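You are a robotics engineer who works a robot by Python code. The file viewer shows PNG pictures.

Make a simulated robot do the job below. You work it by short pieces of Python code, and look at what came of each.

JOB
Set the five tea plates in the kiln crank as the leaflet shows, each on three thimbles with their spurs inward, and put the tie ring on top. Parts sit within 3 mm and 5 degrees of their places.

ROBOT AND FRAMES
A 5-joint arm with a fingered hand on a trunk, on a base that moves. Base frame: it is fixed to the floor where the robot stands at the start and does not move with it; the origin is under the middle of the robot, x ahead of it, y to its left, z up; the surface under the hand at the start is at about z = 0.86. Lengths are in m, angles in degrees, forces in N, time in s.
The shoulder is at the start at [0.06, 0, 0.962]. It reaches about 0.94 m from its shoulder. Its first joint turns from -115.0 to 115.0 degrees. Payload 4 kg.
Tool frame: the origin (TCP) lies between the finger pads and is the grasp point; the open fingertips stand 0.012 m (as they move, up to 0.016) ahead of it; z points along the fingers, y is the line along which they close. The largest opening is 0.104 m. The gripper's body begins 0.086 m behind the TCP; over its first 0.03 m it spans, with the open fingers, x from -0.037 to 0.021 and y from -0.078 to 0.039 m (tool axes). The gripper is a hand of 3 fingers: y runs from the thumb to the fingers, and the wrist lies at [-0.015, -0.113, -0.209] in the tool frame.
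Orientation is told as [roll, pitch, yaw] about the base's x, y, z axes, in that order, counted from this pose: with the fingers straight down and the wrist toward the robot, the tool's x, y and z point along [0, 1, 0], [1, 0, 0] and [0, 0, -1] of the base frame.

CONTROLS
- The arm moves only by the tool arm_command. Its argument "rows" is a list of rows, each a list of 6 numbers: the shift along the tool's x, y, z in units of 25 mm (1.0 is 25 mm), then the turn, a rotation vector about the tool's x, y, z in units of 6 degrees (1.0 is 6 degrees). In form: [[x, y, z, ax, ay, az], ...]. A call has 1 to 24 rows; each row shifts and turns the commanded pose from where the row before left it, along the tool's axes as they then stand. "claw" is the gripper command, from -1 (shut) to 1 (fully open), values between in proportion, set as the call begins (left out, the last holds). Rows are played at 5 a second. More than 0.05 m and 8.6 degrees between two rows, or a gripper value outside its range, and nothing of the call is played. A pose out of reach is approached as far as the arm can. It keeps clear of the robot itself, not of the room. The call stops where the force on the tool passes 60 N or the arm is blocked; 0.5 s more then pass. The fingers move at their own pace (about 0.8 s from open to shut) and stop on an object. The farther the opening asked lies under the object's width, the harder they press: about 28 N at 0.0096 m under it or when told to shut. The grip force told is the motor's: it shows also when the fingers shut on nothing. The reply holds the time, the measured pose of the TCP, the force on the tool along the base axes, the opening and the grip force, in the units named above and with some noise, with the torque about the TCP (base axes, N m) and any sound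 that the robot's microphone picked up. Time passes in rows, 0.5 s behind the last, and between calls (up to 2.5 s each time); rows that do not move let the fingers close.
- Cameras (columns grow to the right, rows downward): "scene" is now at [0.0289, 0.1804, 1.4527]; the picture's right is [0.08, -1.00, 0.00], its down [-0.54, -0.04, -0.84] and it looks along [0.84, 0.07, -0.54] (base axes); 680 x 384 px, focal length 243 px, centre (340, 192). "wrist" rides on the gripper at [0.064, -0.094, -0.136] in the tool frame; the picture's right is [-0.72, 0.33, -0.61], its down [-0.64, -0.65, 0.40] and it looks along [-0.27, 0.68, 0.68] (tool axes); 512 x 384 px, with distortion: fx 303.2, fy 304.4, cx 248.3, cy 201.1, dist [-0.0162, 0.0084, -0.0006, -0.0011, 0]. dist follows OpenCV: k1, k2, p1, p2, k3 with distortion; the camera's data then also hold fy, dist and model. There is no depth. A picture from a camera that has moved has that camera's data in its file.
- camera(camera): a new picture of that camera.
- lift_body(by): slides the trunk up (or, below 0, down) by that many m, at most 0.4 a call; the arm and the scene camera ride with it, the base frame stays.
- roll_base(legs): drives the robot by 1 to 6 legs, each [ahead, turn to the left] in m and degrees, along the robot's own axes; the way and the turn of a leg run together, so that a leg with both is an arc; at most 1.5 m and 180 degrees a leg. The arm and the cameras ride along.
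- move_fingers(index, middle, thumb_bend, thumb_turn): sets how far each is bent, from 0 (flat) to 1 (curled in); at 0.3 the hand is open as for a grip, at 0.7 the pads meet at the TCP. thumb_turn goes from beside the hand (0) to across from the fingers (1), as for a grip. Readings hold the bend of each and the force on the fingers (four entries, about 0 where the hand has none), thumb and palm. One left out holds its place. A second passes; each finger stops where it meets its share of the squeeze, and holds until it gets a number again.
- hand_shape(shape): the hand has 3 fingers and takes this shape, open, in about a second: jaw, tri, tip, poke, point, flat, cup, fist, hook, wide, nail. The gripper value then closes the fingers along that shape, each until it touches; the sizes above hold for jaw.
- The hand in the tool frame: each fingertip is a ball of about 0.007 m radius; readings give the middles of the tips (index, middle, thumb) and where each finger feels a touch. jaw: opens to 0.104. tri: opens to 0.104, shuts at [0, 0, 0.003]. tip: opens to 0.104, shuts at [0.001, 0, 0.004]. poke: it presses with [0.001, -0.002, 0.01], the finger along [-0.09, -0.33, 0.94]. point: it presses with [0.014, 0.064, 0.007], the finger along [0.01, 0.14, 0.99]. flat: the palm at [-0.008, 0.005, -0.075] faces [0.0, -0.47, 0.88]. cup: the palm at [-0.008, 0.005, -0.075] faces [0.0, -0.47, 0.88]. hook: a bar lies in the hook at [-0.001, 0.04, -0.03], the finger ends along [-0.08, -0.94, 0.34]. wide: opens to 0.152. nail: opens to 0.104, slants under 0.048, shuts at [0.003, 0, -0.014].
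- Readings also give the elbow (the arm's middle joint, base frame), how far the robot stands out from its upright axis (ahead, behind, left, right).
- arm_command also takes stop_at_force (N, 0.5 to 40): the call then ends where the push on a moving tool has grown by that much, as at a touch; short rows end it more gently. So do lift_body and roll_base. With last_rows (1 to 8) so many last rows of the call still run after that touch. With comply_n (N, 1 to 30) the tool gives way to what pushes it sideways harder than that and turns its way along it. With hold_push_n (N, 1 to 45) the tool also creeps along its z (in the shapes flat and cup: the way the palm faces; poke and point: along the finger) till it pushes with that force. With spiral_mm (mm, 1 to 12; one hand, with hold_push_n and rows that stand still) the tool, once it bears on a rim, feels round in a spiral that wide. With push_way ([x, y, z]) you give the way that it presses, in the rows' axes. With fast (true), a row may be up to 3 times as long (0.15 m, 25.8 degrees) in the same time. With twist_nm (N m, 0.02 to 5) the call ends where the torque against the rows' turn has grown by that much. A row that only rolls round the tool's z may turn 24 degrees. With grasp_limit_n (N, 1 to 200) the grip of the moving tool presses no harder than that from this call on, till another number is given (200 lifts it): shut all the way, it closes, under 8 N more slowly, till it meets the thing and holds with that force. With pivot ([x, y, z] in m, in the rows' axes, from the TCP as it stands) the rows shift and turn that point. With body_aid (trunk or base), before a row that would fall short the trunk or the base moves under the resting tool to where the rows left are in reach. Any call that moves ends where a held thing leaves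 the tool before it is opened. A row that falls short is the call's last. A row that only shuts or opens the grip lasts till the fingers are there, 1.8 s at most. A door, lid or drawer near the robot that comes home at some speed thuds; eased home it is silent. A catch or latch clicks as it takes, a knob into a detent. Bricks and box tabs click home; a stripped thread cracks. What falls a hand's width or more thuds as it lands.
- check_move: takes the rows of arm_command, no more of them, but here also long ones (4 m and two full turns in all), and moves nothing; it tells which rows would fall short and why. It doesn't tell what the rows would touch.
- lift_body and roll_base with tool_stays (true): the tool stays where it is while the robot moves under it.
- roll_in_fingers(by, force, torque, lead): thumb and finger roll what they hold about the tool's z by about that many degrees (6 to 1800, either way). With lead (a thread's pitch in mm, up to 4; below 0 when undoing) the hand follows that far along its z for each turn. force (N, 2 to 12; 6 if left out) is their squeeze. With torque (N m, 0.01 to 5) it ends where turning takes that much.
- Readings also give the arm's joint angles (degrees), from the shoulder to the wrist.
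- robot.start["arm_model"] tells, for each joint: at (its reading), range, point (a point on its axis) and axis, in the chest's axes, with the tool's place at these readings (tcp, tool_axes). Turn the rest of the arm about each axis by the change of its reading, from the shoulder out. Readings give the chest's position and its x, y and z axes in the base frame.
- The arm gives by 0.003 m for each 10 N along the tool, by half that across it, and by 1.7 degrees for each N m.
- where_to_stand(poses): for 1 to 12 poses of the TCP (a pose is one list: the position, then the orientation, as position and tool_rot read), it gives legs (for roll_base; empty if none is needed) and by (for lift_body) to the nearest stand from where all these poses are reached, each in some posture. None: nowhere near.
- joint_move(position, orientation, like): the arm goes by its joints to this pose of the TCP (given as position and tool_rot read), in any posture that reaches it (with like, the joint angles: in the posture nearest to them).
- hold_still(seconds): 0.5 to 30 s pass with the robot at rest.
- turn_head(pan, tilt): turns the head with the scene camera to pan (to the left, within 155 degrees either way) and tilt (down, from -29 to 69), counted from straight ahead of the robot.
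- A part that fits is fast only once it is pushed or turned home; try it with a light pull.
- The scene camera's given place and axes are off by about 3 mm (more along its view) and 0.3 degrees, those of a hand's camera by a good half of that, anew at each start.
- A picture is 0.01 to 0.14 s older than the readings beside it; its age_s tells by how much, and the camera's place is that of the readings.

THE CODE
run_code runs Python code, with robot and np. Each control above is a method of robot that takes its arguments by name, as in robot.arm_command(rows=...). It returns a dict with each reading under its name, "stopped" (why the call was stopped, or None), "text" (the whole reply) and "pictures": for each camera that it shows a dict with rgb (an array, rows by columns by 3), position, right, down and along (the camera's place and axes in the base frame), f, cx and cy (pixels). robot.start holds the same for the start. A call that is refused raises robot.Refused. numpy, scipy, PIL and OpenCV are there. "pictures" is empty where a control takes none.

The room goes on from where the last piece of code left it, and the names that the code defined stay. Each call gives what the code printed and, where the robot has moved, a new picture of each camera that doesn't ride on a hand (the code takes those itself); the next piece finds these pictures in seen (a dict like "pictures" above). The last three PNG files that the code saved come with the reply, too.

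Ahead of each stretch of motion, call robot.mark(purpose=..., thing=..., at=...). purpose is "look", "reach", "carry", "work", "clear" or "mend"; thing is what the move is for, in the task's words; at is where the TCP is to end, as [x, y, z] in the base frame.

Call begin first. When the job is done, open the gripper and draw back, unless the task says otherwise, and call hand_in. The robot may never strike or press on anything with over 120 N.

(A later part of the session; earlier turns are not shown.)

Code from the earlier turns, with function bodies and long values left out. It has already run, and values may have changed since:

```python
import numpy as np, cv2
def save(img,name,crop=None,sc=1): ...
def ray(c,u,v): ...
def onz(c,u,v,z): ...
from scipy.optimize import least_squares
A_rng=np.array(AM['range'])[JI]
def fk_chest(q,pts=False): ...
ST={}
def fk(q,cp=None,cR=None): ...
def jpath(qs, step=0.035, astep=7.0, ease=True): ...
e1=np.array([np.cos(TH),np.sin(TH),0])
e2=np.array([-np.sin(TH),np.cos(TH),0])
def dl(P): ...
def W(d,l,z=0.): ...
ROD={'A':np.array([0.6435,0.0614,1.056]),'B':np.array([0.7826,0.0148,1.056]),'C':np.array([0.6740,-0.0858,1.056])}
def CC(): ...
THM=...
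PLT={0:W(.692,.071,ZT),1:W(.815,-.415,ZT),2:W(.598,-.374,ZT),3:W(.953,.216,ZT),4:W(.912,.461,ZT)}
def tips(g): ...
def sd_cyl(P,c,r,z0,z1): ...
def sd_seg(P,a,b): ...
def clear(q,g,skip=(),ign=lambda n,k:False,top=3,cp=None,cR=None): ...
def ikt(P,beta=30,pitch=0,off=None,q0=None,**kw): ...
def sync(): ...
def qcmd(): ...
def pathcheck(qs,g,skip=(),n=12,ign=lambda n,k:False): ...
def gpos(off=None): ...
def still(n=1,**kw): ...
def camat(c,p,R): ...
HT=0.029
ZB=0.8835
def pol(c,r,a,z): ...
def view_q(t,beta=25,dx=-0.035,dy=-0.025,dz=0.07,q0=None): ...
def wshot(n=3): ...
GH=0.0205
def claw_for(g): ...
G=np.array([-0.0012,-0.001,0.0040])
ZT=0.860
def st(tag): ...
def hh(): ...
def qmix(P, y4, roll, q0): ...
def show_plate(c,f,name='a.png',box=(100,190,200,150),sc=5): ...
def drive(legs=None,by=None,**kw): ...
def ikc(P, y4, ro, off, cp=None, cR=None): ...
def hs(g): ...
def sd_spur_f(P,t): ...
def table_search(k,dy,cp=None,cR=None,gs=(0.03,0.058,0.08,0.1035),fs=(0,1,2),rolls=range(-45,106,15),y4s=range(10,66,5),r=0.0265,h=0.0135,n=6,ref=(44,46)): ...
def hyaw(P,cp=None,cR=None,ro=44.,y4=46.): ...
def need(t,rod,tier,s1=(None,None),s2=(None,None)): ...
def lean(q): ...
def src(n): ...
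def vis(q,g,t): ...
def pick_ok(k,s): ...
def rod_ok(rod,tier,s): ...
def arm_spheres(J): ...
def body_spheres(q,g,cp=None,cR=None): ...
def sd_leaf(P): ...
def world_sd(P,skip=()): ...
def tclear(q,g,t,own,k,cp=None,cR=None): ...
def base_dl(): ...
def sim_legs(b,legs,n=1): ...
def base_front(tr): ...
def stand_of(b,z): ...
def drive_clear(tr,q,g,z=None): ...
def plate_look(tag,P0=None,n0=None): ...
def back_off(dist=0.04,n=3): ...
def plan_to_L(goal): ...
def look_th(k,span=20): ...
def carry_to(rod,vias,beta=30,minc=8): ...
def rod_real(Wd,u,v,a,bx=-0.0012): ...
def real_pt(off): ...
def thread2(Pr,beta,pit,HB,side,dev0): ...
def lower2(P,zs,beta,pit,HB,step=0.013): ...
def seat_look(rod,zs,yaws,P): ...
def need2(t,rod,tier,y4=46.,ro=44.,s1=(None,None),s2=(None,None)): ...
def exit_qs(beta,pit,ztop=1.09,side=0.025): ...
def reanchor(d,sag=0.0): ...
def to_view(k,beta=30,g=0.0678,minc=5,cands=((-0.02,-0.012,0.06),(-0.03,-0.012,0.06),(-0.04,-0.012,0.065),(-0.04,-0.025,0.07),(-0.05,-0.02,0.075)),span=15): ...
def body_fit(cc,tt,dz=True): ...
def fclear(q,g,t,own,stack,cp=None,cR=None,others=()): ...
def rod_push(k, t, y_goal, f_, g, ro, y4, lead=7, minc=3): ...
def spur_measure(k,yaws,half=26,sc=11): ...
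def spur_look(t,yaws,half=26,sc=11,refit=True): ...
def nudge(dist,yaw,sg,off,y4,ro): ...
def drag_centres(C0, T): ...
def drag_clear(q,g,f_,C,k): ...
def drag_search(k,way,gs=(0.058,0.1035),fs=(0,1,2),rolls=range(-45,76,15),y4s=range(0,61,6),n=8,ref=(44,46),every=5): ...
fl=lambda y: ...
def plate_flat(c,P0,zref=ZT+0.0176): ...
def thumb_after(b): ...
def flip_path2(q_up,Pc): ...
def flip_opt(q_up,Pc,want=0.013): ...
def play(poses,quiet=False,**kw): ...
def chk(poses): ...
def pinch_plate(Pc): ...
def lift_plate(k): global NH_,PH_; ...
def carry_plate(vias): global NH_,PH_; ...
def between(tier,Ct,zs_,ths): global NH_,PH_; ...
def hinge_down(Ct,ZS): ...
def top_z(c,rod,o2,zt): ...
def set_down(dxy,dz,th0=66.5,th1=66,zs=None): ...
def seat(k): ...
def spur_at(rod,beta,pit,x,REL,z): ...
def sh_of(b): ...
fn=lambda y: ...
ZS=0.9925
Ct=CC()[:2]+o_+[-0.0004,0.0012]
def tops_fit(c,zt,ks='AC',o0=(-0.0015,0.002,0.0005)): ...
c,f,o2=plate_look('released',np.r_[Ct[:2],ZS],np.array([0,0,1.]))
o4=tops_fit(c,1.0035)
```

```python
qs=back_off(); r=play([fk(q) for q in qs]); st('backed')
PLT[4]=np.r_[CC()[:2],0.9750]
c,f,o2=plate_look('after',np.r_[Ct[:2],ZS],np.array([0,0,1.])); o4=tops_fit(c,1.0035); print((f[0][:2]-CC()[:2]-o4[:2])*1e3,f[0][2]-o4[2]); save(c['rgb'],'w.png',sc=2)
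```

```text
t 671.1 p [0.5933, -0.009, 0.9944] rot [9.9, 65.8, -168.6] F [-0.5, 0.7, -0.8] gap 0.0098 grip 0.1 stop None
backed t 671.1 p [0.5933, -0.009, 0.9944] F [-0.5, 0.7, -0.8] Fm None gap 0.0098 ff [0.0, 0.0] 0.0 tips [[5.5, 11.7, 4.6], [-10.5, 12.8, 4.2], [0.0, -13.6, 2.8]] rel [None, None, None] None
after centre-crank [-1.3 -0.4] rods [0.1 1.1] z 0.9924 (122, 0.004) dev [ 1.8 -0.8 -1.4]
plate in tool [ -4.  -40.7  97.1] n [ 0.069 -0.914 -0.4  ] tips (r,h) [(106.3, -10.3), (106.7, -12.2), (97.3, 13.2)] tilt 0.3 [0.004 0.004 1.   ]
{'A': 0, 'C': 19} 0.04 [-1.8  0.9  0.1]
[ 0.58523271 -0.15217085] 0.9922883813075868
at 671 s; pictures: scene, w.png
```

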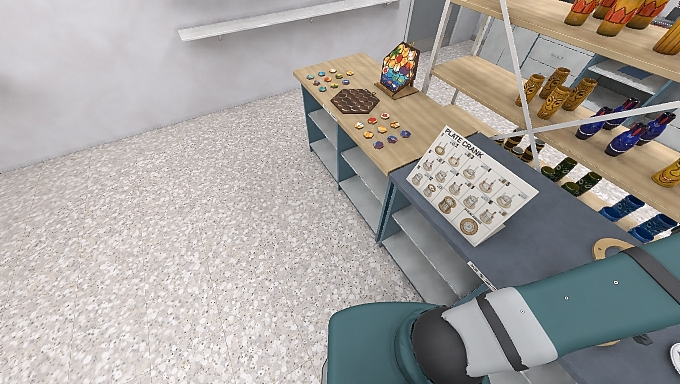

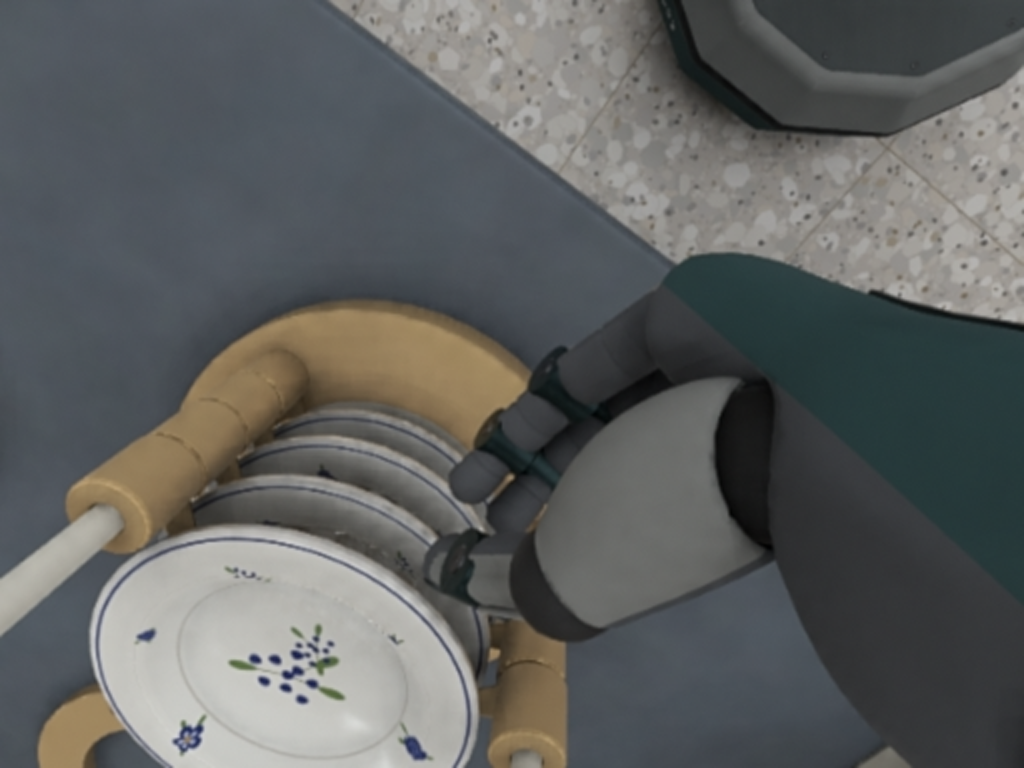

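```python
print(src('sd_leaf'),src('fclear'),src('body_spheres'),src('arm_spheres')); print(HT,ZB,A_rng,ST['r']['trunk travel left (down, up)'])
for z in (1.2,1.24,1.30,1.36):
    sN=stand_of((0.232,-0.024,0),z); sL=stand_of((0.243,0.43,11.3),z)
    print(z,'t5 from N',pick_ok(5,sN),'B5',rod_ok('B',5,sN),'| t13 from L',pick_ok(13,sL),'C5',rod_ok('C',5,sL),'A5',rod_ok('A',5,sL))
sN=stand_of((0.232,-0.024,0),1.30); sL=stand_of((0.243,0.43,11.3),1.30)
print('t5->A',need(THM[5],'A',5,sN,sL),'t13->C',need(THM[13],'C',5,sL,sL))
```

```text
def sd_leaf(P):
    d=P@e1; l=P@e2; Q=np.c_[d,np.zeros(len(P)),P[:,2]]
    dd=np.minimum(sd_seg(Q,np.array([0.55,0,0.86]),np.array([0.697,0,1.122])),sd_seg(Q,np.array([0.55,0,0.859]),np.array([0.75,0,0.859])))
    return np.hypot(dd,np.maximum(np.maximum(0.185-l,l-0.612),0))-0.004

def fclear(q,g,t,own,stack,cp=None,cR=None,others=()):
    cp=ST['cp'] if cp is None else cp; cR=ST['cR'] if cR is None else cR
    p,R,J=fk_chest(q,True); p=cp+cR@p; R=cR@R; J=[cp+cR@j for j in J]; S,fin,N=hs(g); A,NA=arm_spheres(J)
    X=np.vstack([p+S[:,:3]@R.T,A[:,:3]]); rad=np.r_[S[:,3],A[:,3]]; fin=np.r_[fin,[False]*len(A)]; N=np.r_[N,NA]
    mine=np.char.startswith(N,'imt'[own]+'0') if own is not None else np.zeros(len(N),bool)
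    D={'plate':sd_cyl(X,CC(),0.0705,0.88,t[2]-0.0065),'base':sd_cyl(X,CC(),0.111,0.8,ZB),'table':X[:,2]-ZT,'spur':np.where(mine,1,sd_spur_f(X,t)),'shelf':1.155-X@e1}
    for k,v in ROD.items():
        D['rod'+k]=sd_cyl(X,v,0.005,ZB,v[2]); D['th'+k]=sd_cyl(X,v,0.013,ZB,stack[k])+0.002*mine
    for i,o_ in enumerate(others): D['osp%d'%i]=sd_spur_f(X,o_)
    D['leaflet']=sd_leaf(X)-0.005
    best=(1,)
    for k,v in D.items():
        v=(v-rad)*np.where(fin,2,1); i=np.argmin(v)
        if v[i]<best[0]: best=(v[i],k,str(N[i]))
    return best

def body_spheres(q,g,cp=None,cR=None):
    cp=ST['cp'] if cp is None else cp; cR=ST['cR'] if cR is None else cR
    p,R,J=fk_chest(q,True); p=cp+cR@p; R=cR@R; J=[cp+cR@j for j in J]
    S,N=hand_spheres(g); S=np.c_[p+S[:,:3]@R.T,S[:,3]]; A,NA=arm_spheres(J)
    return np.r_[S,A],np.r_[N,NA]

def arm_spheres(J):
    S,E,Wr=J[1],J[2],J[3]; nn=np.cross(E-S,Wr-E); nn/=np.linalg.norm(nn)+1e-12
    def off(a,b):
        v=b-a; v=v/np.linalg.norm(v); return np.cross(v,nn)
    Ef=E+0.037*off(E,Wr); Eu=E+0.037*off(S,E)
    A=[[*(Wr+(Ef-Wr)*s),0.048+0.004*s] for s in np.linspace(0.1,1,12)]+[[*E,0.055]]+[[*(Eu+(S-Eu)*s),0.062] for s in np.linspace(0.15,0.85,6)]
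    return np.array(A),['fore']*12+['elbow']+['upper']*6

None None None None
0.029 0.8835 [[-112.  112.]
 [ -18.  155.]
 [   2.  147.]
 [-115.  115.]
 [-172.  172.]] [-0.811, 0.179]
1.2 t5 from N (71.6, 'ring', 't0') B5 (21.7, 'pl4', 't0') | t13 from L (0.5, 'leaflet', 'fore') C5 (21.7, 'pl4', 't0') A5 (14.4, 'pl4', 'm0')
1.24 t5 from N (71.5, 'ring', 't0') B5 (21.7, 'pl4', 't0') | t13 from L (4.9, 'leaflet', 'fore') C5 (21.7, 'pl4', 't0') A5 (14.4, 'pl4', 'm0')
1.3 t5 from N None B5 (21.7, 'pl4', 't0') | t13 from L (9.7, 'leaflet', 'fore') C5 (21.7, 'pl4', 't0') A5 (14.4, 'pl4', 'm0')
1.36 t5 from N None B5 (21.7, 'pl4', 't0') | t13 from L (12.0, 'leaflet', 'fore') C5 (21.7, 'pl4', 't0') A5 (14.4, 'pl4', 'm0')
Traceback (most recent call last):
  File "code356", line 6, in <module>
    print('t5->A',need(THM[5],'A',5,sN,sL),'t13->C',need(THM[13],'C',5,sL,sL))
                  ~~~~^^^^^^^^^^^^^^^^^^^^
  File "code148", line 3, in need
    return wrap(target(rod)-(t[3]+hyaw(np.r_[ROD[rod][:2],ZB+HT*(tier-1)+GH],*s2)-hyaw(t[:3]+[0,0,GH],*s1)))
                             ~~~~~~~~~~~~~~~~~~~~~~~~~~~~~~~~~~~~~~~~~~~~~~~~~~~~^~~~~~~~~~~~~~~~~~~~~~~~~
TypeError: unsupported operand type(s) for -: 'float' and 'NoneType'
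at 671 s; pictures: none, as the robot has not moved
```

```python
def vpose(tc,g,ro,y4,s,gap=0.0,h=0.0105):
    # index and middle tips form a V beside the thimble at tc; returns q, pull direction
    TP=tips(g); off=(TP[0]+TP[1])/2; P=np.r_[tc[:2],ZT+h]
    for i in range(4):
        q=ikc(P,y4,ro,off,*s)
        if q is None: return None,None,None
        R=fk(q,*s)[1]; v=R@(TP[0]-TP[1]); n=np.array([v[1],-v[0],0.]); n/=np.linalg.norm(n)
        if n@(R@(TP[2]-off))<0: n=-n
        hw=np.linalg.norm(v[:2])/2; P=np.r_[tc[:2],ZT+h+abs(v[2])/2]-n*(np.sqrt(0.02**2-hw**2)+gap)
    return q,n,v[2]
def vclear(q,g,k,t,s):
    Sp,N=body_spheres(q,g,*s); X=Sp[:,:3]; mine=np.char.startswith(N,'i0')|np.char.startswith(N,'m0'); out=[]
    keep=THM[k]; THM[k]=t; D=world_sd(X); THM[k]=keep
    for kk,v in D.items():
        v=v-Sp[:,3]
        if kk in('table','th%d'%k): v=np.where(mine,1,v)
        i=np.argmin(v); out.append((round(float(v[i])*1e3*(3 if len(N[i])==2 else 1),1),kk,str(N[i])))
    return min(out)
print(dl(THM[14][:3]))
for nm,b_,zz in (('N',(0.232,-0.024,0),(1.24,1.30,1.36)),('L',(0.243,0.43,11.3),(1.30,))):
  for z in zz:
    s=stand_of(b_,z); res=[]
    for g in (0.058,0.1035):
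      for y4 in range(-15,31,5):
        for ro in range(-165,172,10):
            q,n,dz=vpose(THM[14],g,ro,y4,s,gap=0.005)
            if q is None or abs(dz)>0.006: continue
            br=np.degrees(np.arctan2(n@e2,n@e1))
            if not -100<br<-45: continue
            res.append((vclear(q,g,14,THM[14],s),g,y4,ro,round(br),round(dz*1e3,1),q.round(0).tolist()))
    res.sort(key=lambda x:-x[0][0]); print(nm,z,len(res))
    for x_ in res[:5]: print('  ',x_)
```

```text
[0.785 0.258 0.86 ]
N 1.24 84
   ((24.8, 'table', 'm1'), 0.058, -10, -95, -53, np.float64(3.3), [-33.0, 68.0, 62.0, 59.0, -95.0])
   ((24.8, 'table', 'm1'), 0.058, -5, -95, -53, np.float64(1.8), [-33.0, 64.0, 71.0, 50.0, -95.0])
   ((24.8, 'th14', 'i1'), 0.1035, -10, -65, -86, np.float64(5.0), [-30.0, 69.0, 59.0, 62.0, -65.0])
   ((24.7, 'table', 'm1'), 0.058, -15, -95, -52, np.float64(4.7), [-33.0, 73.0, 53.0, 69.0, -95.0])
   ((24.7, 'table', 'm1'), 0.058, 0, -85, -63, np.float64(0.3), [-33.0, 62.0, 76.0, 42.0, -85.0])
N 1.3 84
   ((24.8, 'table', 'm1'), 0.058, -10, -95, -53, np.float64(3.3), [-33.0, 77.0, 57.0, 57.0, -95.0])
   ((24.8, 'table', 'm1'), 0.058, -5, -95, -53, np.float64(1.8), [-33.0, 72.0, 66.0, 47.0, -95.0])
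   ((24.8, 'th14', 'i1'), 0.1035, -10, -65, -86, np.float64(5.0), [-30.0, 77.0, 54.0, 60.0, -65.0])
   ((24.7, 'table', 'm1'), 0.058, -15, -95, -52, np.float64(4.7), [-33.0, 82.0, 46.0, 67.0, -95.0])
   ((24.7, 'table', 'm1'), 0.058, 0, -85, -63, np.float64(0.3), [-33.0, 70.0, 72.0, 39.0, -85.0])
N 1.36 81
   ((24.8, 'table', 'm1'), 0.058, -10, -95, -53, np.float64(3.3), [-33.0, 86.0, 48.0, 56.0, -95.0])
   ((24.8, 'table', 'm1'), 0.058, -5, -95, -53, np.float64(1.8), [-33.0, 81.0, 58.0, 45.0, -95.0])
   ((24.8, 'th14', 'i1'), 0.1035, -10, -65, -86, np.float64(5.0), [-30.0, 86.0, 45.0, 59.0, -65.0])
   ((24.7, 'table', 'm1'), 0.058, -15, -95, -52, np.float64(4.7), [-33.0, 94.0, 33.0, 69.0, -95.0])
   ((24.7, 'table', 'm1'), 0.058, 0, -85, -63, np.float64(0.3), [-33.0, 78.0, 65.0, 37.0, -85.0])
L 1.3 95
   ((30.9, 'table', 'm1'), 0.058, -15, -135, -62, np.float64(3.5), [29.0, 69.0, 75.0, 51.0, -135.0])
   ((29.5, 'table', 'm1'), 0.058, -15, -125, -72, np.float64(4.0), [28.0, 70.0, 73.0, 52.0, -125.0])
   ((28.9, 'table', 'm1'), 0.058, -10, -135, -63, np.float64(2.4), [29.0, 66.0, 82.0, 43.0, -135.0])
   ((28.0, 'table', 'm1'), 0.058, -15, -115, -82, np.float64(4.3), [28.0, 70.0, 71.0, 53.0, -115.0])
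   ((28.0, 'table', 'm1'), 0.058, -10, -125, -72, np.float64(2.8), [28.0, 66.0, 80.0, 44.0, -125.0])
at 671 s; pictures: none, as the robot has not moved
```

```python
sN=stand_of((0.232,-0.024,0),1.24); t14=THM[14].copy()
for br in (-55,-65,-75):
    row=[]
    for s_ in (0.06,0.08,0.10,0.12,0.14,0.16):
        THM[14]=np.r_[t14[:3]+s_*(np.cos(np.radians(br))*e1+np.sin(np.radians(br))*e2),t14[3]]
        row.append((s_,pick_ok(14,sN)))
    print(br,row)
THM[14]=np.r_[W(0.86,0.13,ZT),t14[3]]
print('need B',need(THM[14],'B',5,sN,sN),'C',need(THM[14],'C',5,sN,sN),'hyaw pick',hyaw(THM[14][:3]+[0,0,GH],*sN),'hyaw B',hyaw(np.r_[ROD['B'][:2],1.024],*sN))
o=table_search(14,-163,*sN,n=5,y4s=range(0,66,5))
THM[14]=t14.copy()
def rod_search(k,t,dy,s,gs=(0.03,0.058,0.08,0.1035),rolls=range(-45,121,15),y4s=range(5,66,5),n=6):
    keep=THM.get(k); THM[k]=t; sg=np.sign(dy); m=max(2,int(abs(dy)/20)+1); A=[(t[3],t[3]-sg*32)]+[(t[3]+a,t[3]+a-sg*21) for a in np.linspace(0,dy,m+1)[1:]]; A=[A[0],A[-1]]+A[1:-1]; out=[]
    for g in gs:
      for f_ in (0,1,2):
        off=tips(g)[f_]
        for ro in rolls:
          for y4 in y4s:
            w=(1,)
            for a,b in A:
                q=ikc(pol(t,0.0265,b,t[2]+0.0135),y4,ro,off,*s)
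                if q is None: w=(-1,); break
                w=min(w,tclear(q,g,np.r_[t[:3],a],f_,k,*s))
                if w[0]<0: break
            if w[0]>0: out.append((round(float(w[0])*1e3,1),g,'imt'[f_],ro,y4,w[1:]))
    if keep is None: THM.pop(k)
    else: THM[k]=keep
    out.sort(key=lambda x:-(min(x[0],11)-0.03*abs(x[3]-44)-0.05*abs(x[4]-46))); print(dy,len(out),'found')
    for o1 in out[:n]: print('  ',o1)
    return out
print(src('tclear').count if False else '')
```

```text
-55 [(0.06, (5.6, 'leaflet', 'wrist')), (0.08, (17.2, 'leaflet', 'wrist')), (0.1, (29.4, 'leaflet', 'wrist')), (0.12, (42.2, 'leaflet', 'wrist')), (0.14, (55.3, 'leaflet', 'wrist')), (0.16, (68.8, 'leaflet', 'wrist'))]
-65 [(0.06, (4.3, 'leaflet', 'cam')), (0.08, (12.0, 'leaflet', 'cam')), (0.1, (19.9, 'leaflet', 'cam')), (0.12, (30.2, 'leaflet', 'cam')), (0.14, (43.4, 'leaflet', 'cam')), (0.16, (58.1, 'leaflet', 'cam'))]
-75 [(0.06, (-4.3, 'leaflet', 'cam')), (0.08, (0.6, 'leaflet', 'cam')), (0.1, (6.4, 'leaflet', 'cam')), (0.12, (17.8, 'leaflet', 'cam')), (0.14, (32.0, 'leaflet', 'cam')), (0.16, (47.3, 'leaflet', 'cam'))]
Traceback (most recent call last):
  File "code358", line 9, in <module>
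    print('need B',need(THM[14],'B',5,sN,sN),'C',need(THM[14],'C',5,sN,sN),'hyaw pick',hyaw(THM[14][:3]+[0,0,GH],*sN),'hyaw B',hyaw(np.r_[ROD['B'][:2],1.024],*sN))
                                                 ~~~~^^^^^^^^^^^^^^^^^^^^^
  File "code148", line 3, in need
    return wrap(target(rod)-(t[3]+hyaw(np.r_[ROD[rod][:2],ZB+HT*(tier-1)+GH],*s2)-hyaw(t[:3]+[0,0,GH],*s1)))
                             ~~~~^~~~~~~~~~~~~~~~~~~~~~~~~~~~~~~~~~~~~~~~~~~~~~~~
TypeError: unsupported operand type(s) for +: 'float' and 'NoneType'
at 671 s; pictures: none, as the robot has not moved
```

```python
THM[14]=np.r_[W(0.845,0.16,ZT),t14[3]]
try:
    print('need B',need(THM[14],'B',5,sN,sN),'hyaw pick',hyaw(THM[14][:3]+[0,0,GH],*sN),'hyaw B',hyaw(np.r_[ROD['B'][:2],1.024],*sN))
    o=table_search(14,-160,*sN,n=5,y4s=range(0,66,5),rolls=range(-105,106,15))
finally:
    THM[14]=t14.copy()
def rod_search(k,t,dy,s,gs=(0.03,0.058,0.08,0.1035),rolls=range(-45,121,15),y4s=range(5,66,5),n=6):
    keep=THM.pop(k,None); sg=np.sign(dy); m=max(2,int(abs(dy)/20)+1); A=[(t[3],t[3]-sg*32)]+[(t[3]+a,t[3]+a-sg*21) for a in np.linspace(0,dy,m+1)[1:]]; A=[A[0],A[-1]]+A[1:-1]; out=[]
    for g in gs:
      for f_ in (0,1,2):
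        off=tips(g)[f_]
        for ro in rolls:
          for y4 in y4s:
            w=(1,)
            for a,b in A:
                q=ikc(pol(t,0.0265,b,t[2]+0.0135),y4,ro,off,*s)
                if q is None: w=(-1,); break
                w=min(w,rclear(q,g,np.r_[t[:3],a],f_,s))
                if w[0]<0: break
            if w[0]>0: out.append((round(float(w[0])*1e3,1),g,'imt'[f_],ro,y4,w[1:]))
    if keep is not None: THM[k]=keep
    out.sort(key=lambda x:-(min(x[0],11)-0.03*abs(x[3]-44)-0.05*abs(x[4]-46))); print(dy,len(out),'found')
    for o1 in out[:n]: print('  ',o1)
    return out
def rclear(q,g,t,own,s):
    cp,cR=s; p,R,J=fk_chest(q,True); p=cp+cR@p; R=cR@R; J=[cp+cR@j for j in J]; S,fin,N=hs(g); A,NA=arm_spheres(J)
    X=np.vstack([p+S[:,:3]@R.T,A[:,:3]]); rad=np.r_[S[:,3],A[:,3]]; fin=np.r_[fin,[False]*len(A)]; N=np.r_[N,NA]
    mine=np.char.startswith(N,'imt'[own]+'0')
    D={'plate':sd_cyl(X,CC(),0.0705,0.88,t[2]-0.009),'spur':np.where(mine,1,sd_spur_f(X,t)),'own':sd_cyl(X,t,0.013,0.88,t[2]+0.030)+0.001*mine,'leaflet':sd_leaf(X)-0.005}
    for k,v in ROD.items():
        D['rod'+k]=sd_cyl(X,v,0.005,ZB,v[2])
        if np.linalg.norm(v[:2]-t[:2])>0.02: D['th'+k]=sd_cyl(X,v,0.013,ZB,seat(k))
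    best=(1,)
    for k,v in D.items():
        v=(v-rad)*np.where(fin,2,1); i=np.argmin(v)
        if v[i]<best[0]: best=(v[i],k,str(N[i]))
    return best
o=rod_search(14,np.r_[ROD['B'][:2],1.0033,-8.],-160,sN)
```

```text
need B -155.6409475391806 hyaw pick -7.093136841325493 hyaw B -40.14167552324846
14 -160 44 found
   (9.5, 0.1035, 't', 15, 45, ('spur', 't1'))
   (9.4, 0.1035, 't', 15, 50, ('spur', 't1'))
   (9.5, 0.08, 't', 15, 40, ('spur', 't1'))
   (9.5, 0.1035, 't', 0, 55, ('own', 't1'))
   (8.7, 0.08, 't', 0, 45, ('own', 't1'))
-160 153 found
   (10.8, 0.03, 't', 30, 10, ('own', 't1'))
   (9.3, 0.1035, 't', 15, 45, ('spur', 't1'))
   (10.3, 0.03, 't', 45, 5, ('spur', 't1'))
   (9.2, 0.1035, 't', 15, 50, ('spur', 't1'))
   (10.0, 0.058, 't', 15, 25, ('own', 't1'))
   (10.4, 0.03, 't', 15, 15, ('own', 't1'))
at 671 s; pictures: none, as the robot has not moved
```

```python
reanchor(ST['p']-ST['cmd'][0],-0.001)
q0=qcmd(); P0=ST['cmd'][0]; print(q0.round(1),lean(q0))
vs=[qmix(P0+[-0.012,0,0.05],lean(q0)+4,160,q0),qmix(P0+[-0.02,0,0.13],40,100,q0),qmix(P0+[-0.02,0,0.21],32,10,q0)]
print(np.round(vs),pathcheck([q0]+vs,0.058)); ps=jpath([q0]+vs,step=0.06,astep=16); print(len(ps),chk(ps)[:60])
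b0=base_dl(); goal=np.array([0.233,-0.03])
fn=lambda y:[[0.03,float(y[0])],[float(y[1]),10.]]
sol=least_squares(lambda y:sim_legs(b0,fn(y))[-1][:2]-goal,[-70.,0.2],x_scale=[10,0.1]).x; legs=fn(sol); tr=sim_legs(b0,legs)
print(np.round(legs,3),tr[-1].round(3),round(base_front(tr),3),drive_clear(tr,vs[-1],0.058),drive_clear(tr[-2:],vs[-1],0.058,1.24))
```

```text
[ 77.2  45.1 118.6 -13.1 171.4] 29.428274440179514
[[ 78.  37. 125. -16. 160.]
 [ 82.  24. 130. -14. 100.]
 [ 81.  16. 112.  19.  10.]] [(32.3, 'pl4', 't0'), (39.6, 'pl3', 'm0'), (46.9, 'pl0', 'm0'), (51.9, 'sp7', 'm0')]
12 every row is in reach
fingertips at the last pose, as now be
[[ 3.000e-02 -7.389e+01]
 [ 1.820e-01  1.000e+01]] [ 0.233 -0.03  -3.59 ] 0.53 (148.0, 'rodC', 'm0') (307.0, 'table', 'i0')
at 671 s; pictures: scene
```

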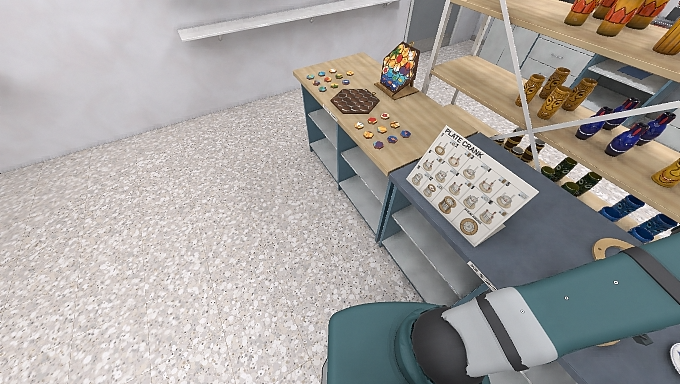

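```python
vs=[qmix(P0+[-0.012,0,0.05],lean(q0)+4,160,q0),qmix(P0+[-0.03,0.03,0.14],40,105,q0)]
qe=qmix(P0+[-0.03,0,0.225],30,0,q0); qe[0]=12; qm=qmix(P0+[-0.03,0,0.21],33,50,q0); qm[0]=52; vs+=[qm,qe]
pc=pathcheck([q0]+vs,0.058); ps=jpath([q0]+vs,step=0.06,astep=14); tx=chk(ps); print(np.round(vs),pc,len(ps),tx[:40],drive_clear(tr,qe,0.058),drive_clear(tr[-2:],qe,0.058,1.24))
assert 'every row' in tx and pc[0][0]>20 and drive_clear(tr,qe,0.058)[0]>50
robot.mark(purpose='reach',thing='thimble',at=list(map(float,THM[14][:3]+[0,0,0.012])))
r=play(ps+[ps[-1]],fast=True,claw=claw_for(0.058),grasp_limit_n=200)
r=drive(legs); r=drive(by=1.24-ST['cp'][2]); print(base_dl())
```

```text
[[ 78.  37. 125. -16. 160.]
 [ 79.  21. 133. -14. 105.]
 [ 52.  13. 119.  15.  50.]
 [ 12.  15. 111.  25.   0.]] [(32.3, 'pl4', 't0'), (39.6, 'pl3', 'm0'), (46.9, 'pl0', 'm0'), (51.9, 'sp7', 'm0')] 18 every row is in reach
fingertips at the  (104.2, 'leaflet', 'm0') (101.4, 'rodB', 't0')
t 675.4 p [0.2895, 0.5061, 1.2231] rot [-0.1, 6.7, 60.2] F [-0.2, -1.3, 0.1] gap 0.0567 grip 0.0 stop None
base [0.2359, 0.0225, 8.8] shoulder [ 0.296 -0.03   1.299] dev [-3.3 -0.7  4.6] None
base [0.2358, 0.0225, 8.8] shoulder [ 0.295 -0.031  1.24 ] dev [-3.8 -0.1  6.3] None
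[ 0.235 -0.026 -3.   ]
at 682 s; pictures: scene
```

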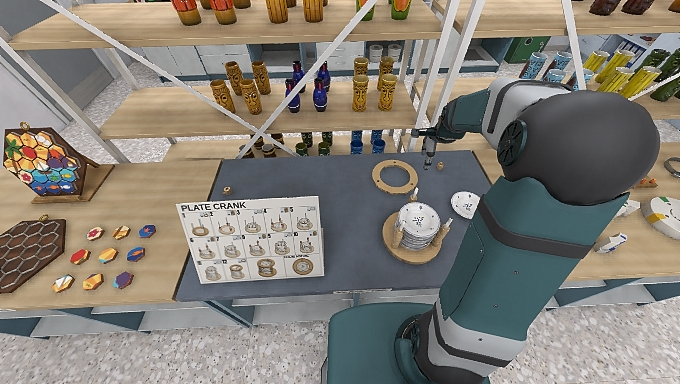

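```python
sync(); ST['cmd']=fk(qcmd()); s=(ST['cp'],ST['cR']); g_=0.058; TP=tips(g_); offV=(TP[0]+TP[1])/2
for y4,ro in ((0,-90),(-5,-90),(5,-85),(10,-80),(10,-90),(15,-85)):
    q,n,dz=vpose(THM[14],g_,ro,y4,s,gap=0.006); qv=ikc(fk(q)[0]+fk(q)[1]@offV+[0,0,0.05]+0.01*n,y4,ro,offV)
    print(y4,ro,round(np.degrees(np.arctan2(n@e2,n@e1))),round(dz*1e3,1),clear(q,g_,skip=('table','th14','sp14'))[:2],clear(qv,g_)[:2],vis(qv,g_,THM[14]),vclear(q,g_,14,THM[14],s))
```

```text
0 -90 -57 0.3 [(7.7, 'leaflet', 'i0'), (270.1, 'base', 't0')] [(11.3, 'leaflet', 'cam'), (24.7, 'th14', 'm0')] (np.float64(1.0), array([236., 249.])) (23.1, 'leaflet', 'i0')
-5 -90 -57 1.8 [(8.7, 'leaflet', 'i0'), (273.2, 'base', 't0')] [(24.6, 'th14', 'm0'), (26.3, 'leaflet', 'cam')] (np.float64(1.0), array([240., 253.])) (24.5, 'table', 'm1')
5 -85 -62 -1.2 [(5.1, 'leaflet', 'wrist'), (260.4, 'sp7', 'cam')] [(-4.9, 'leaflet', 'cam'), (24.7, 'th14', 'i0')] (np.float64(1.0), array([233., 245.])) (5.1, 'leaflet', 'wrist')
10 -80 -67 -2.6 [(-10.6, 'leaflet', 'wrist'), (251.8, 'sp7', 'cam')] [(-16.0, 'leaflet', 'cam'), (24.7, 'th14', 'i0')] (np.float64(1.0), array([229., 241.])) (-10.6, 'leaflet', 'wrist')
10 -90 -57 -2.6 [(-16.8, 'leaflet', 'wrist'), (242.3, 'sp7', 'cam')] [(-10.2, 'leaflet', 'cam'), (24.7, 'th14', 'i0')] (np.float64(1.0), array([227., 242.])) (-16.8, 'leaflet', 'wrist')
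15 -85 -62 -4.1 [(-32.6, 'leaflet', 'wrist'), (234.1, 'sp7', 'cam')] [(-20.3, 'leaflet', 'cam'), (24.7, 'th14', 'i0')] (np.float64(1.0), array([223., 238.])) (-32.6, 'leaflet', 'wrist')
at 682 s; pictures: none, as the robot has not moved
```

```python
y4,ro=-7,-89
q,n,dz=vpose(THM[14],g_,ro,y4,s,gap=0.006); tpV=fk(q)[0]+fk(q)[1]@offV; qv=ikc(tpV+[0,0,0.048]+0.01*n,y4,ro,offV)
vs=[ikc(W(0.85,0.05,1.07),8,-45,offV),ikc(W(0.83,0.19,0.965),-6,-84,offV),qv]
pc=pathcheck([qcmd()]+vs,g_); ps=jpath([qcmd()]+vs,step=0.035,astep=7.5); print(np.round(vs),pc,len(ps),chk(ps)[:40]); assert pc[0][0]>20
play(ps,quiet=True); st('view')
c,t=look_th(14)
```

```text
[[-11.  35.  89.  48. -45.]
 [-26.  57.  67.  62. -84.]
 [-36.  61.  68.  58. -89.]] [(22.6, 'th14', 'm0'), (31.6, 'leaflet', 'cam'), (41.7, 'sp14', 'm0'), (51.6, 'table', 'm0')] 21 every row is in reach
fingertips at the 
view t 686.9 p [0.7236, 0.4036, 0.943] F [0.1, 0.2, -0.5] Fm None gap 0.0567 ff [0.0, 0.0] 0.0 tips [[6.4, 35.2, 3.6], [-10.6, 36.1, 3.8], [0.6, -36.8, 2.4]] rel [None, None, None] None
seen [ 0.7201  0.4193  0.86   18.3695] had [ 0.7154  0.4129  0.86   20.6612] dev [ 1.6  0.  -2.6]
at 687 s; pictures: scene, a.png
```

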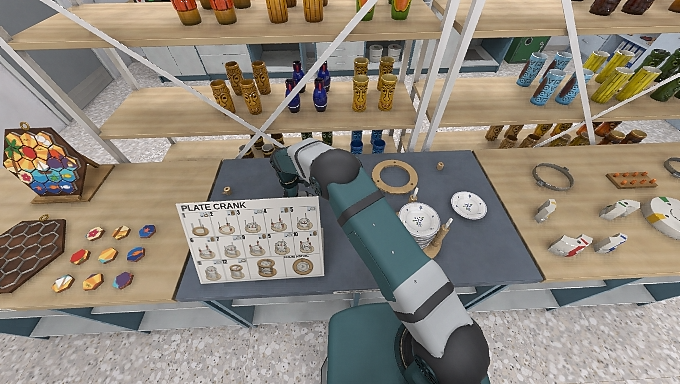

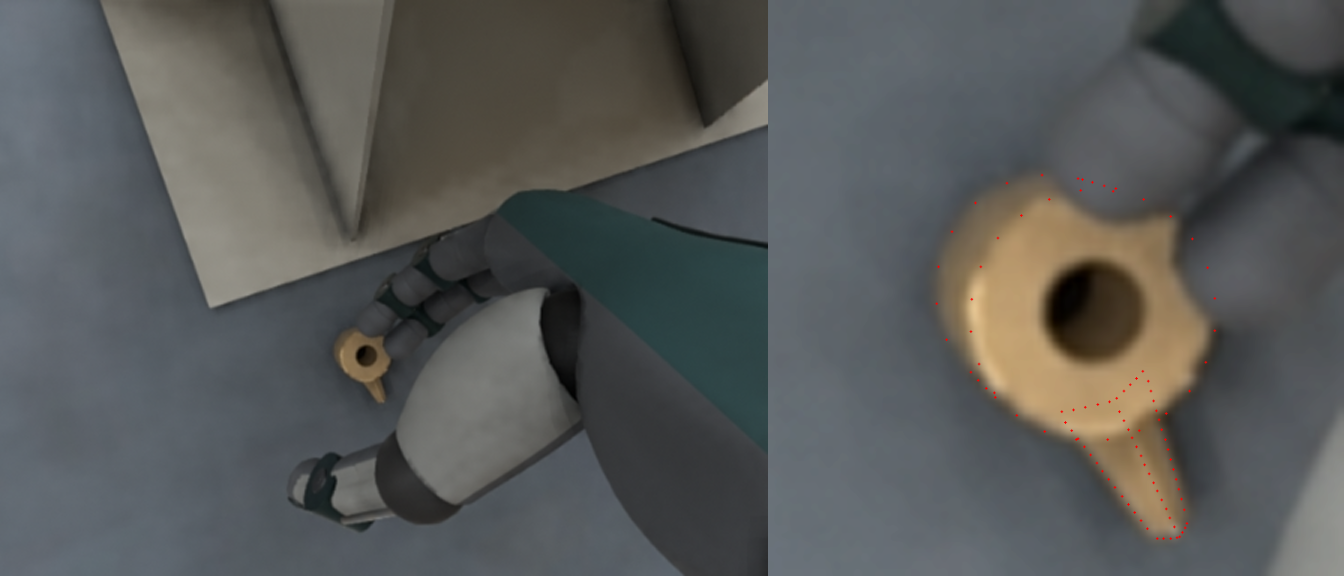

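```python
cam=camat(c,*c['tool']); save(c['rgb'],'w.png',sc=3)
print('camera',dl(cam['position']))
for nm,(u,v) in {'tip1':(355/1.5,240/1.5),'tip2':(706/1.5,125/1.5),'corner':(211/1.5,306/1.5),'base1 far':(275/1.5,0),'base2 far':(672/1.5,0)}.items(): print(nm,dl(onz(cam,u,v,ZT+0.003)))
def on_l(cam,u,v,l0):
    o=np.array(cam['position']); d_=ray(cam,u,v); return dl(o+d_*(l0-o@e2)/(d_@e2))
l1=dl(onz(cam,355/1.5,240/1.5,ZT+0.003))[1]; l2=dl(onz(cam,706/1.5,125/1.5,ZT+0.003))[1]
print('rib 1 top edge',on_l(cam,390/1.5,0,l1),on_l(cam,372/1.5,120/1.5,l1)); print('rib 2 top edge',on_l(cam,767/1.5,82/1.5,l2))
```

```text
camera [0.751 0.23  1.115]
tip1 [0.729 0.28  0.863]
tip2 [0.723 0.534 0.863]
corner [0.74  0.196 0.863]
base1 far [0.592 0.279 0.863]
base2 far [0.638 0.534 0.863]
rib 1 top edge [0.686 0.28  1.003] [0.699 0.28  0.959]
rib 2 top edge [0.714 0.534 0.905]
at 687 s; pictures: w.png
```

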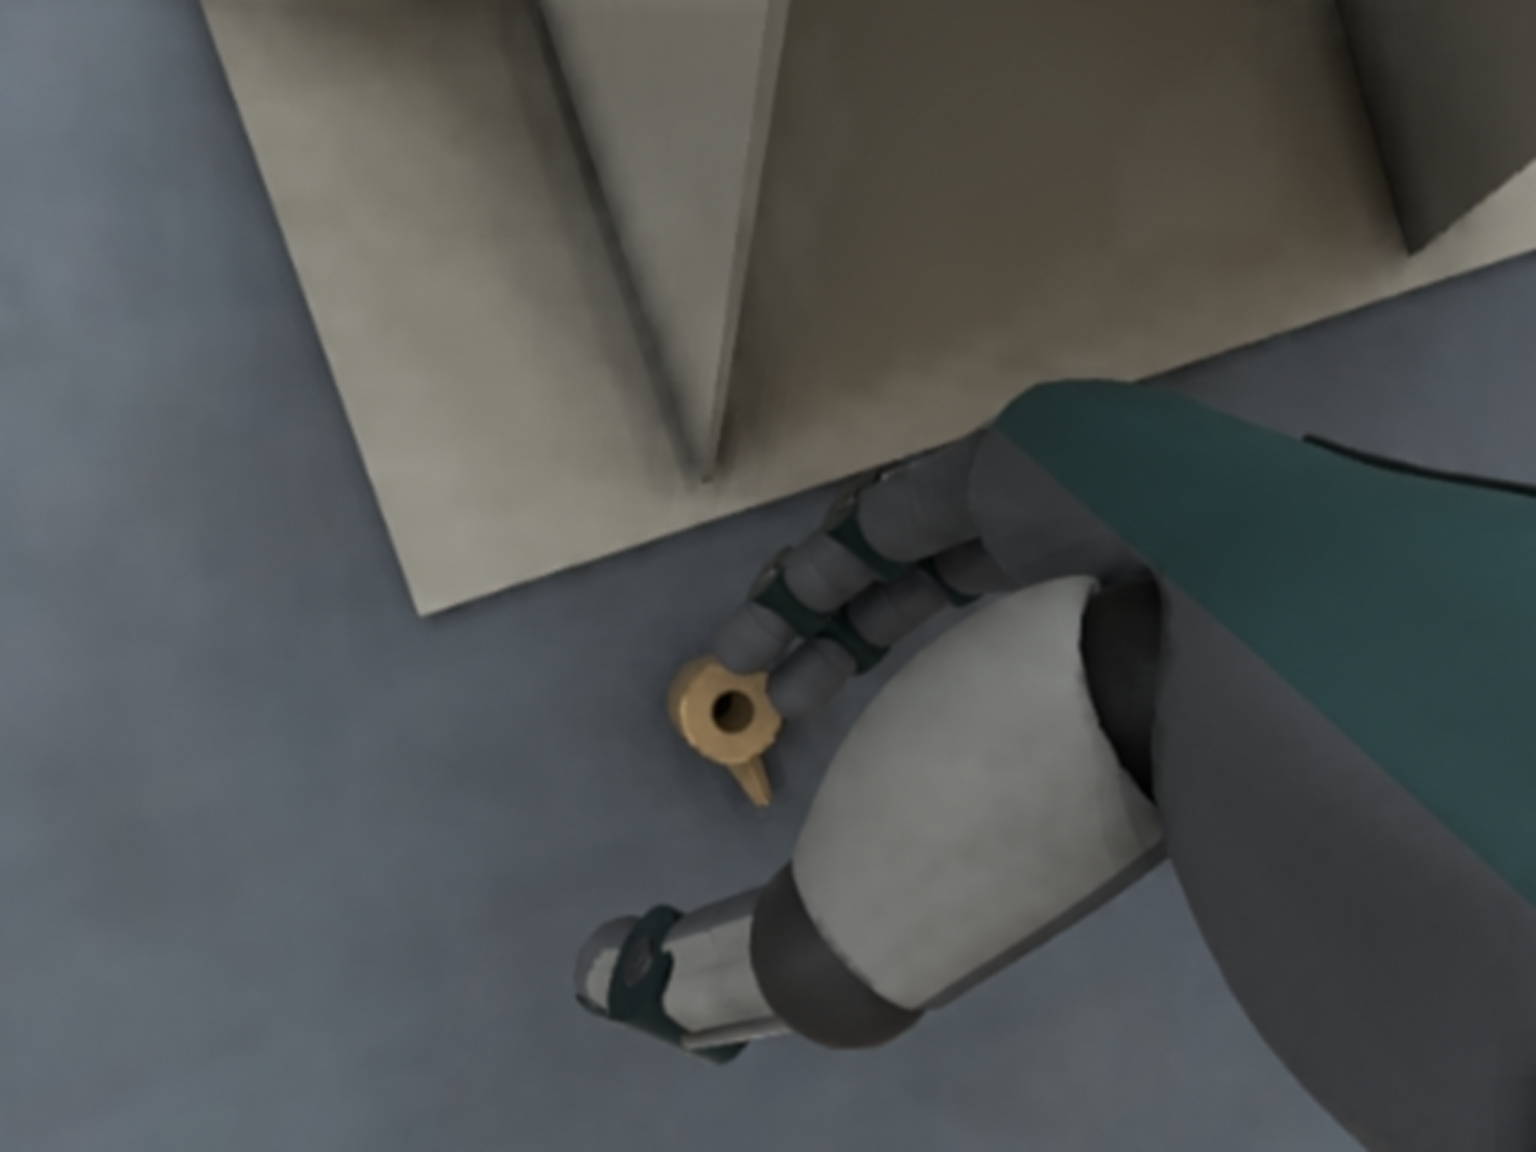

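```python
_sd_leaf0=sd_leaf
def sd_leaf(P):
    d=P@e1; l=P@e2; Q=np.c_[d,np.zeros(len(P)),P[:,2]]
    rb=sd_seg(Q,np.array([0.731,0,0.863]),np.array([0.668,0,1.07]))
    return np.minimum(_sd_leaf0(P),np.hypot(rb,np.minimum(np.abs(l-0.28),np.abs(l-0.534)))-0.004)
THM[14]=t; reanchor(c['dev']*1e-3,-0.0015)
q,n,dz=vpose(THM[14],g_,ro,y4,s,gap=0.006); tpV=fk(q)[0]+fk(q)[1]@offV
print(dl(t[:3]),n,dz,clear(q,g_,skip=('table','th14','sp14')),vclear(q,g_,14,THM[14],s))
Sp,N=body_spheres(q,g_); v=sd_leaf(Sp[:,:3])-Sp[:,3]; print({nm:round(float(v[N==nm].min()*1e3)) for nm in set(N)})
# pull line: keep the direction along the V's axis
Q=[]; tc=t.copy(); L=0
while L<0.105:
    L+=0.0125; q2,n2,_=vpose(tc,g_,ro,y4,s); tc[:3]+=n2*(0.0125 if L>0.02 else 0.004); Q.append(vpose(tc,g_,ro,y4,s)[0])
print(len(Q),dl(tc[:3]),np.degrees(np.arctan2(n2@e2,n2@e1))); keep=THM[14].copy(); THM[14]=tc; print(pick_ok(14,s)); THM[14]=keep
print(pathcheck([qcmd(),ikc(tpV+[0,0,0.027],y4,ro,offV),q],g_))
```

```text
[0.791 0.263 0.86 ] [ 0.69400581 -0.7199694  -0.        ] 0.002391410359488473 [(13.8, 'leaflet', 'i0'), (279.1, 'sp13', 'palm'), (281.0, 'base', 't0')] (24.4, 'table', 'm1')
{np.str_('m0'): 23, np.str_('t1'): 79, np.str_('m2'): 24, np.str_('t2'): 63, np.str_('i2'): 26, np.str_('i1'): 15, np.str_('roll'): 64, np.str_('wrist'): 53, np.str_('palm'): 43, np.str_('bracket'): 66, np.str_('fore'): 34, np.str_('elbow'): 190, np.str_('upper'): 229, np.str_('t0'): 73, np.str_('i0'): 14, np.str_('cam'): 47, np.str_('m1'): 21}
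9 [0.838 0.171 0.86 ] -67.53604532160887
(29.0, 'leaflet', 'cam')
[(3.4, 'table', 'm0'), (4.4, 'th14', 'i0'), (13.8, 'leaflet', 'i0'), (18.3, 'sp14', 'm0')]
at 687 s; pictures: none, as the robot has not moved
```

```python
robot.mark(purpose='work',thing='thimble',at=list(map(float,fk(Q[-1])[0])))
r=play(jpath([qcmd(),ikc(tpV+[0,0,0.027],y4,ro,offV),ikc(tpV+[0,0,0.005],y4,ro,offV)],step=0.018),quiet=True)
e=real_pt(offV)-gpos(offV); print((e*1e3).round(1)); reanchor(e*0.8,-0.0012)
r=play([fk(q)]+[fk(q_) for q_ in Q[:4]]); st('pulling'); print(((real_pt(offV)-gpos(offV))*1e3).round(1))
c=wshot(4); save(c['rgb'],'w.png',sc=2)
```

```text
[-0.6  0.3 -1.5]
t 689.7 p [0.7537, 0.382, 0.8965] rot [9.0, 36.8, 135.7] F [0.4, -0.4, 0.3] gap 0.0567 grip 0.1 stop None
pulling t 689.7 p [0.7537, 0.382, 0.8965] F [0.4, -0.4, 0.3] Fm None gap 0.0567 ff [0.0, 0.0] 0.0 tips [[6.4, 35.2, 3.6], [-10.6, 36.1, 3.8], [0.6, -36.8, 2.4]] rel [None, None, None] None
[-0.2 -1.3 -0.2]
at 690 s; pictures: scene, w.png
```

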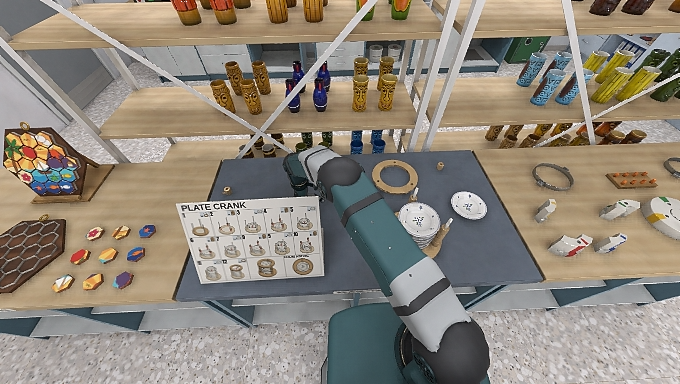

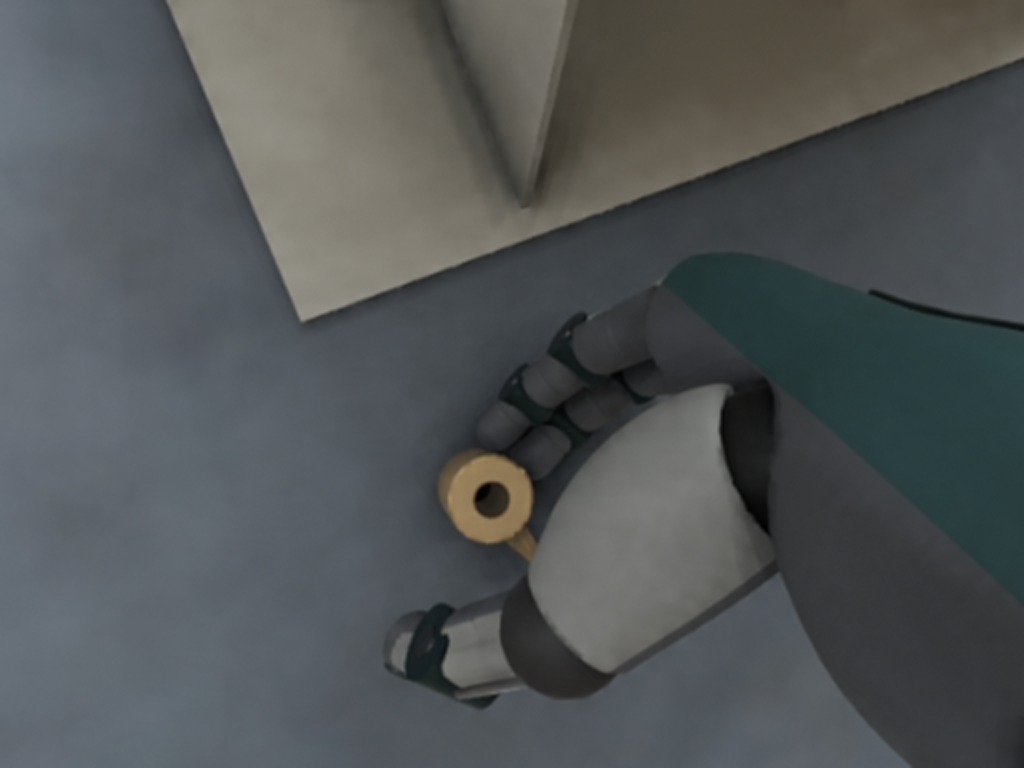

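```python
tp=fk(Q[-1])[0]+fk(Q[-1])[1]@offV
outq=[ikc(tp-0.004*n2+[0,0,0.004],y4,ro,offV),ikc(tp-0.005*n2+[0,0,0.02],y4,ro,offV),ikc(tp-0.003*n2+[0,0,0.045],y4,ro,offV)]
r=play([fk(q_) for q_ in Q[4:]+Q[-1:]+outq]); st('pulled'); THM[14]=tc
c,t=look_th(14,25); print(dl(t[:3]))
```

```text
t 692.0 p [0.7869, 0.3331, 0.9391] rot [8.9, 36.8, 129.8] F [-0.1, -0.1, 0.5] gap 0.0567 grip 0.0 stop None
pulled t 692.0 p [0.7869, 0.3331, 0.9391] F [-0.1, -0.1, 0.5] Fm None gap 0.0567 ff [0.0, 0.0] 0.1 tips [[6.4, 35.2, 3.6], [-10.6, 36.1, 3.8], [0.6, -36.8, 2.4]] rel [None, None, None] None
seen [ 0.7863  0.3386  0.86   24.2666] had [ 0.7851  0.3383  0.86   18.3695] dev [-1.1 -0.8 -3.1]
[0.839 0.171 0.86 ]
at 692 s; pictures: scene, a.png
```

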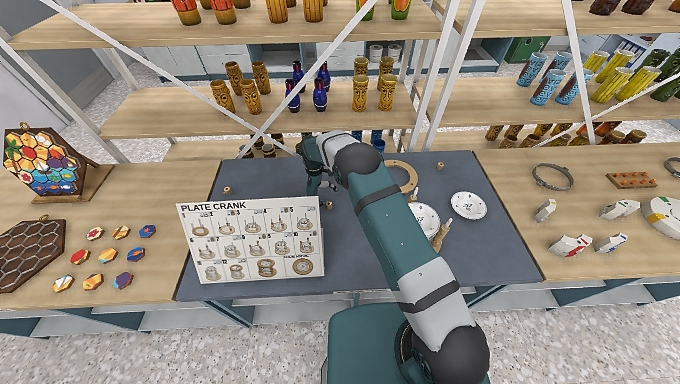

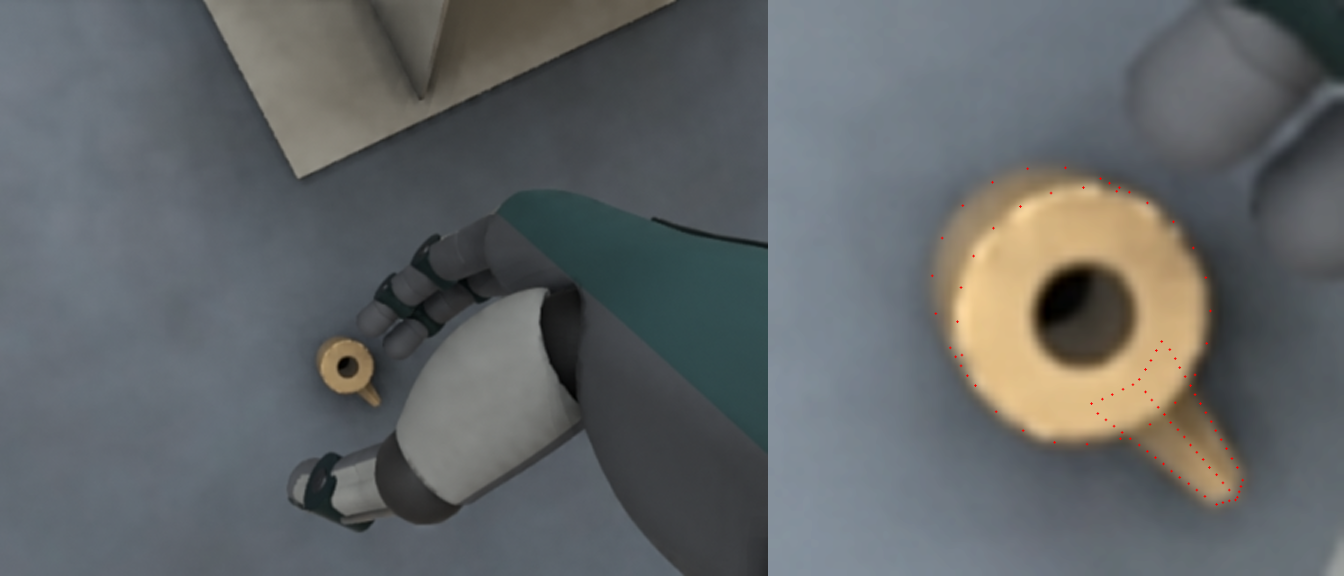

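```python
THM[14]=t; reanchor(c['dev']*1e-3,-0.0015)
qv=view_q(t,30,-0.02,-0.012,0.06,q0=ikc(t[:3]+[0,0,0.06],46,44,G)); print(vis(qv,0.064,t),clear(qv,0.064))
best=None
for dd,ll in ((0,0),(0.01,-0.02),(0.02,-0.03),(0.02,-0.05),(0.0,-0.04)):
  for ym in (5,12,20):
    qm=ikc(t[:3]+dd*e1+ll*e2+[0,0,0.085],ym,-20,G); pc=pathcheck([qcmd(),qm,qv],0.064); lf=[x_ for x_ in pc if x_[1]=='leaflet']
    print(dd,ll,ym,pc[:2])
```

```text
(np.float64(1.0), array([203., 253.])) [(21.7, 'leaflet', 'cam'), (29.5, 'th14', 'm0'), (47.7, 'table', 'm0')]
0 0 5 [(18.5, 'th14', 'm0'), (21.7, 'leaflet', 'cam')]
0 0 12 [(18.5, 'th14', 'm0'), (21.7, 'leaflet', 'cam')]
0 0 20 [(16.6, 'th14', 'm0'), (21.7, 'leaflet', 'cam')]
0.01 -0.02 5 [(17.7, 'th14', 't0'), (21.7, 'leaflet', 'cam')]
0.01 -0.02 12 [(18.5, 'th14', 'm0'), (21.7, 'leaflet', 'cam')]
0.01 -0.02 20 [(18.5, 'th14', 'm0'), (21.7, 'leaflet', 'cam')]
0.02 -0.03 5 [(15.3, 'th14', 't0'), (21.7, 'leaflet', 'cam')]
0.02 -0.03 12 [(18.5, 'th14', 'm0'), (21.7, 'leaflet', 'cam')]
0.02 -0.03 20 [(18.5, 'th14', 'm0'), (21.7, 'leaflet', 'cam')]
0.02 -0.05 5 [(17.5, 'th14', 't0'), (21.7, 'leaflet', 'cam')]
0.02 -0.05 12 [(18.5, 'th14', 'm0'), (21.7, 'leaflet', 'cam')]
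0.02 -0.05 20 [(18.5, 'th14', 'm0'), (21.7, 'leaflet', 'cam')]
0.0 -0.04 5 [(18.5, 'th14', 'm0'), (21.7, 'leaflet', 'cam')]
0.0 -0.04 12 [(18.5, 'th14', 'm0'), (21.7, 'leaflet', 'cam')]
0.0 -0.04 20 [(18.5, 'th14', 'm0'), (21.7, 'leaflet', 'cam')]
at 692 s; pictures: none, as the robot has not moved
```

```python
qm=ikc(t[:3]+0.01*e1-0.02*e2+[0,0,0.085],14,-20,G)
robot.mark(purpose='reach',thing='thimble',at=list(map(float,t[:3]+[0,0,0.0215])))
ps=jpath([qcmd(),qm,qv],step=0.04,astep=13); print(len(ps),chk(ps)[:30])
play(ps+[ps[-1]],fast=True,claw=claw_for(0.064),quiet=True); st('view')
c,t2=look_th(14,12); THM[14]=t2; reanchor(c['dev']*1e-3,-0.0015)
q,e=ikt(t2[:3]+[0,0,0.0215],30,0,G,ST['q']); p_,R_=fk(q); X=p_+(np.array([[6.3,16.5,3.7],[-11.3,15,4],[0.3,-18.5,3]])*1e-3)@R_.T; print('to spur',((sd_spur_f(X,t2)-0.007)*1e3).round(1),clear(q,0.064))
```

```text
13 every row is in reach
fingerti
view t 695.2 p [0.7759, 0.3187, 0.9266] F [-0.2, -0.6, 0.7] Fm None gap 0.0625 ff [0.0, 0.0] 0.1 tips [[5.8, 37.8, 4.3], [-11.2, 38.9, 3.8], [-0.4, -38.7, 3.3]] rel [None, None, None] None
seen [ 0.7861  0.3369  0.86   24.9584] had [ 0.7863  0.3386  0.86   24.2666] dev [ 2.2 -0.5 -0. ]
to spur [ 3.4  4.8 19.7] [(9.2, 'table', 'm0'), (11.3, 'sp14', 'i0'), (16.9, 'th14', 't0')]
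at 695 s; pictures: scene, a.png
```

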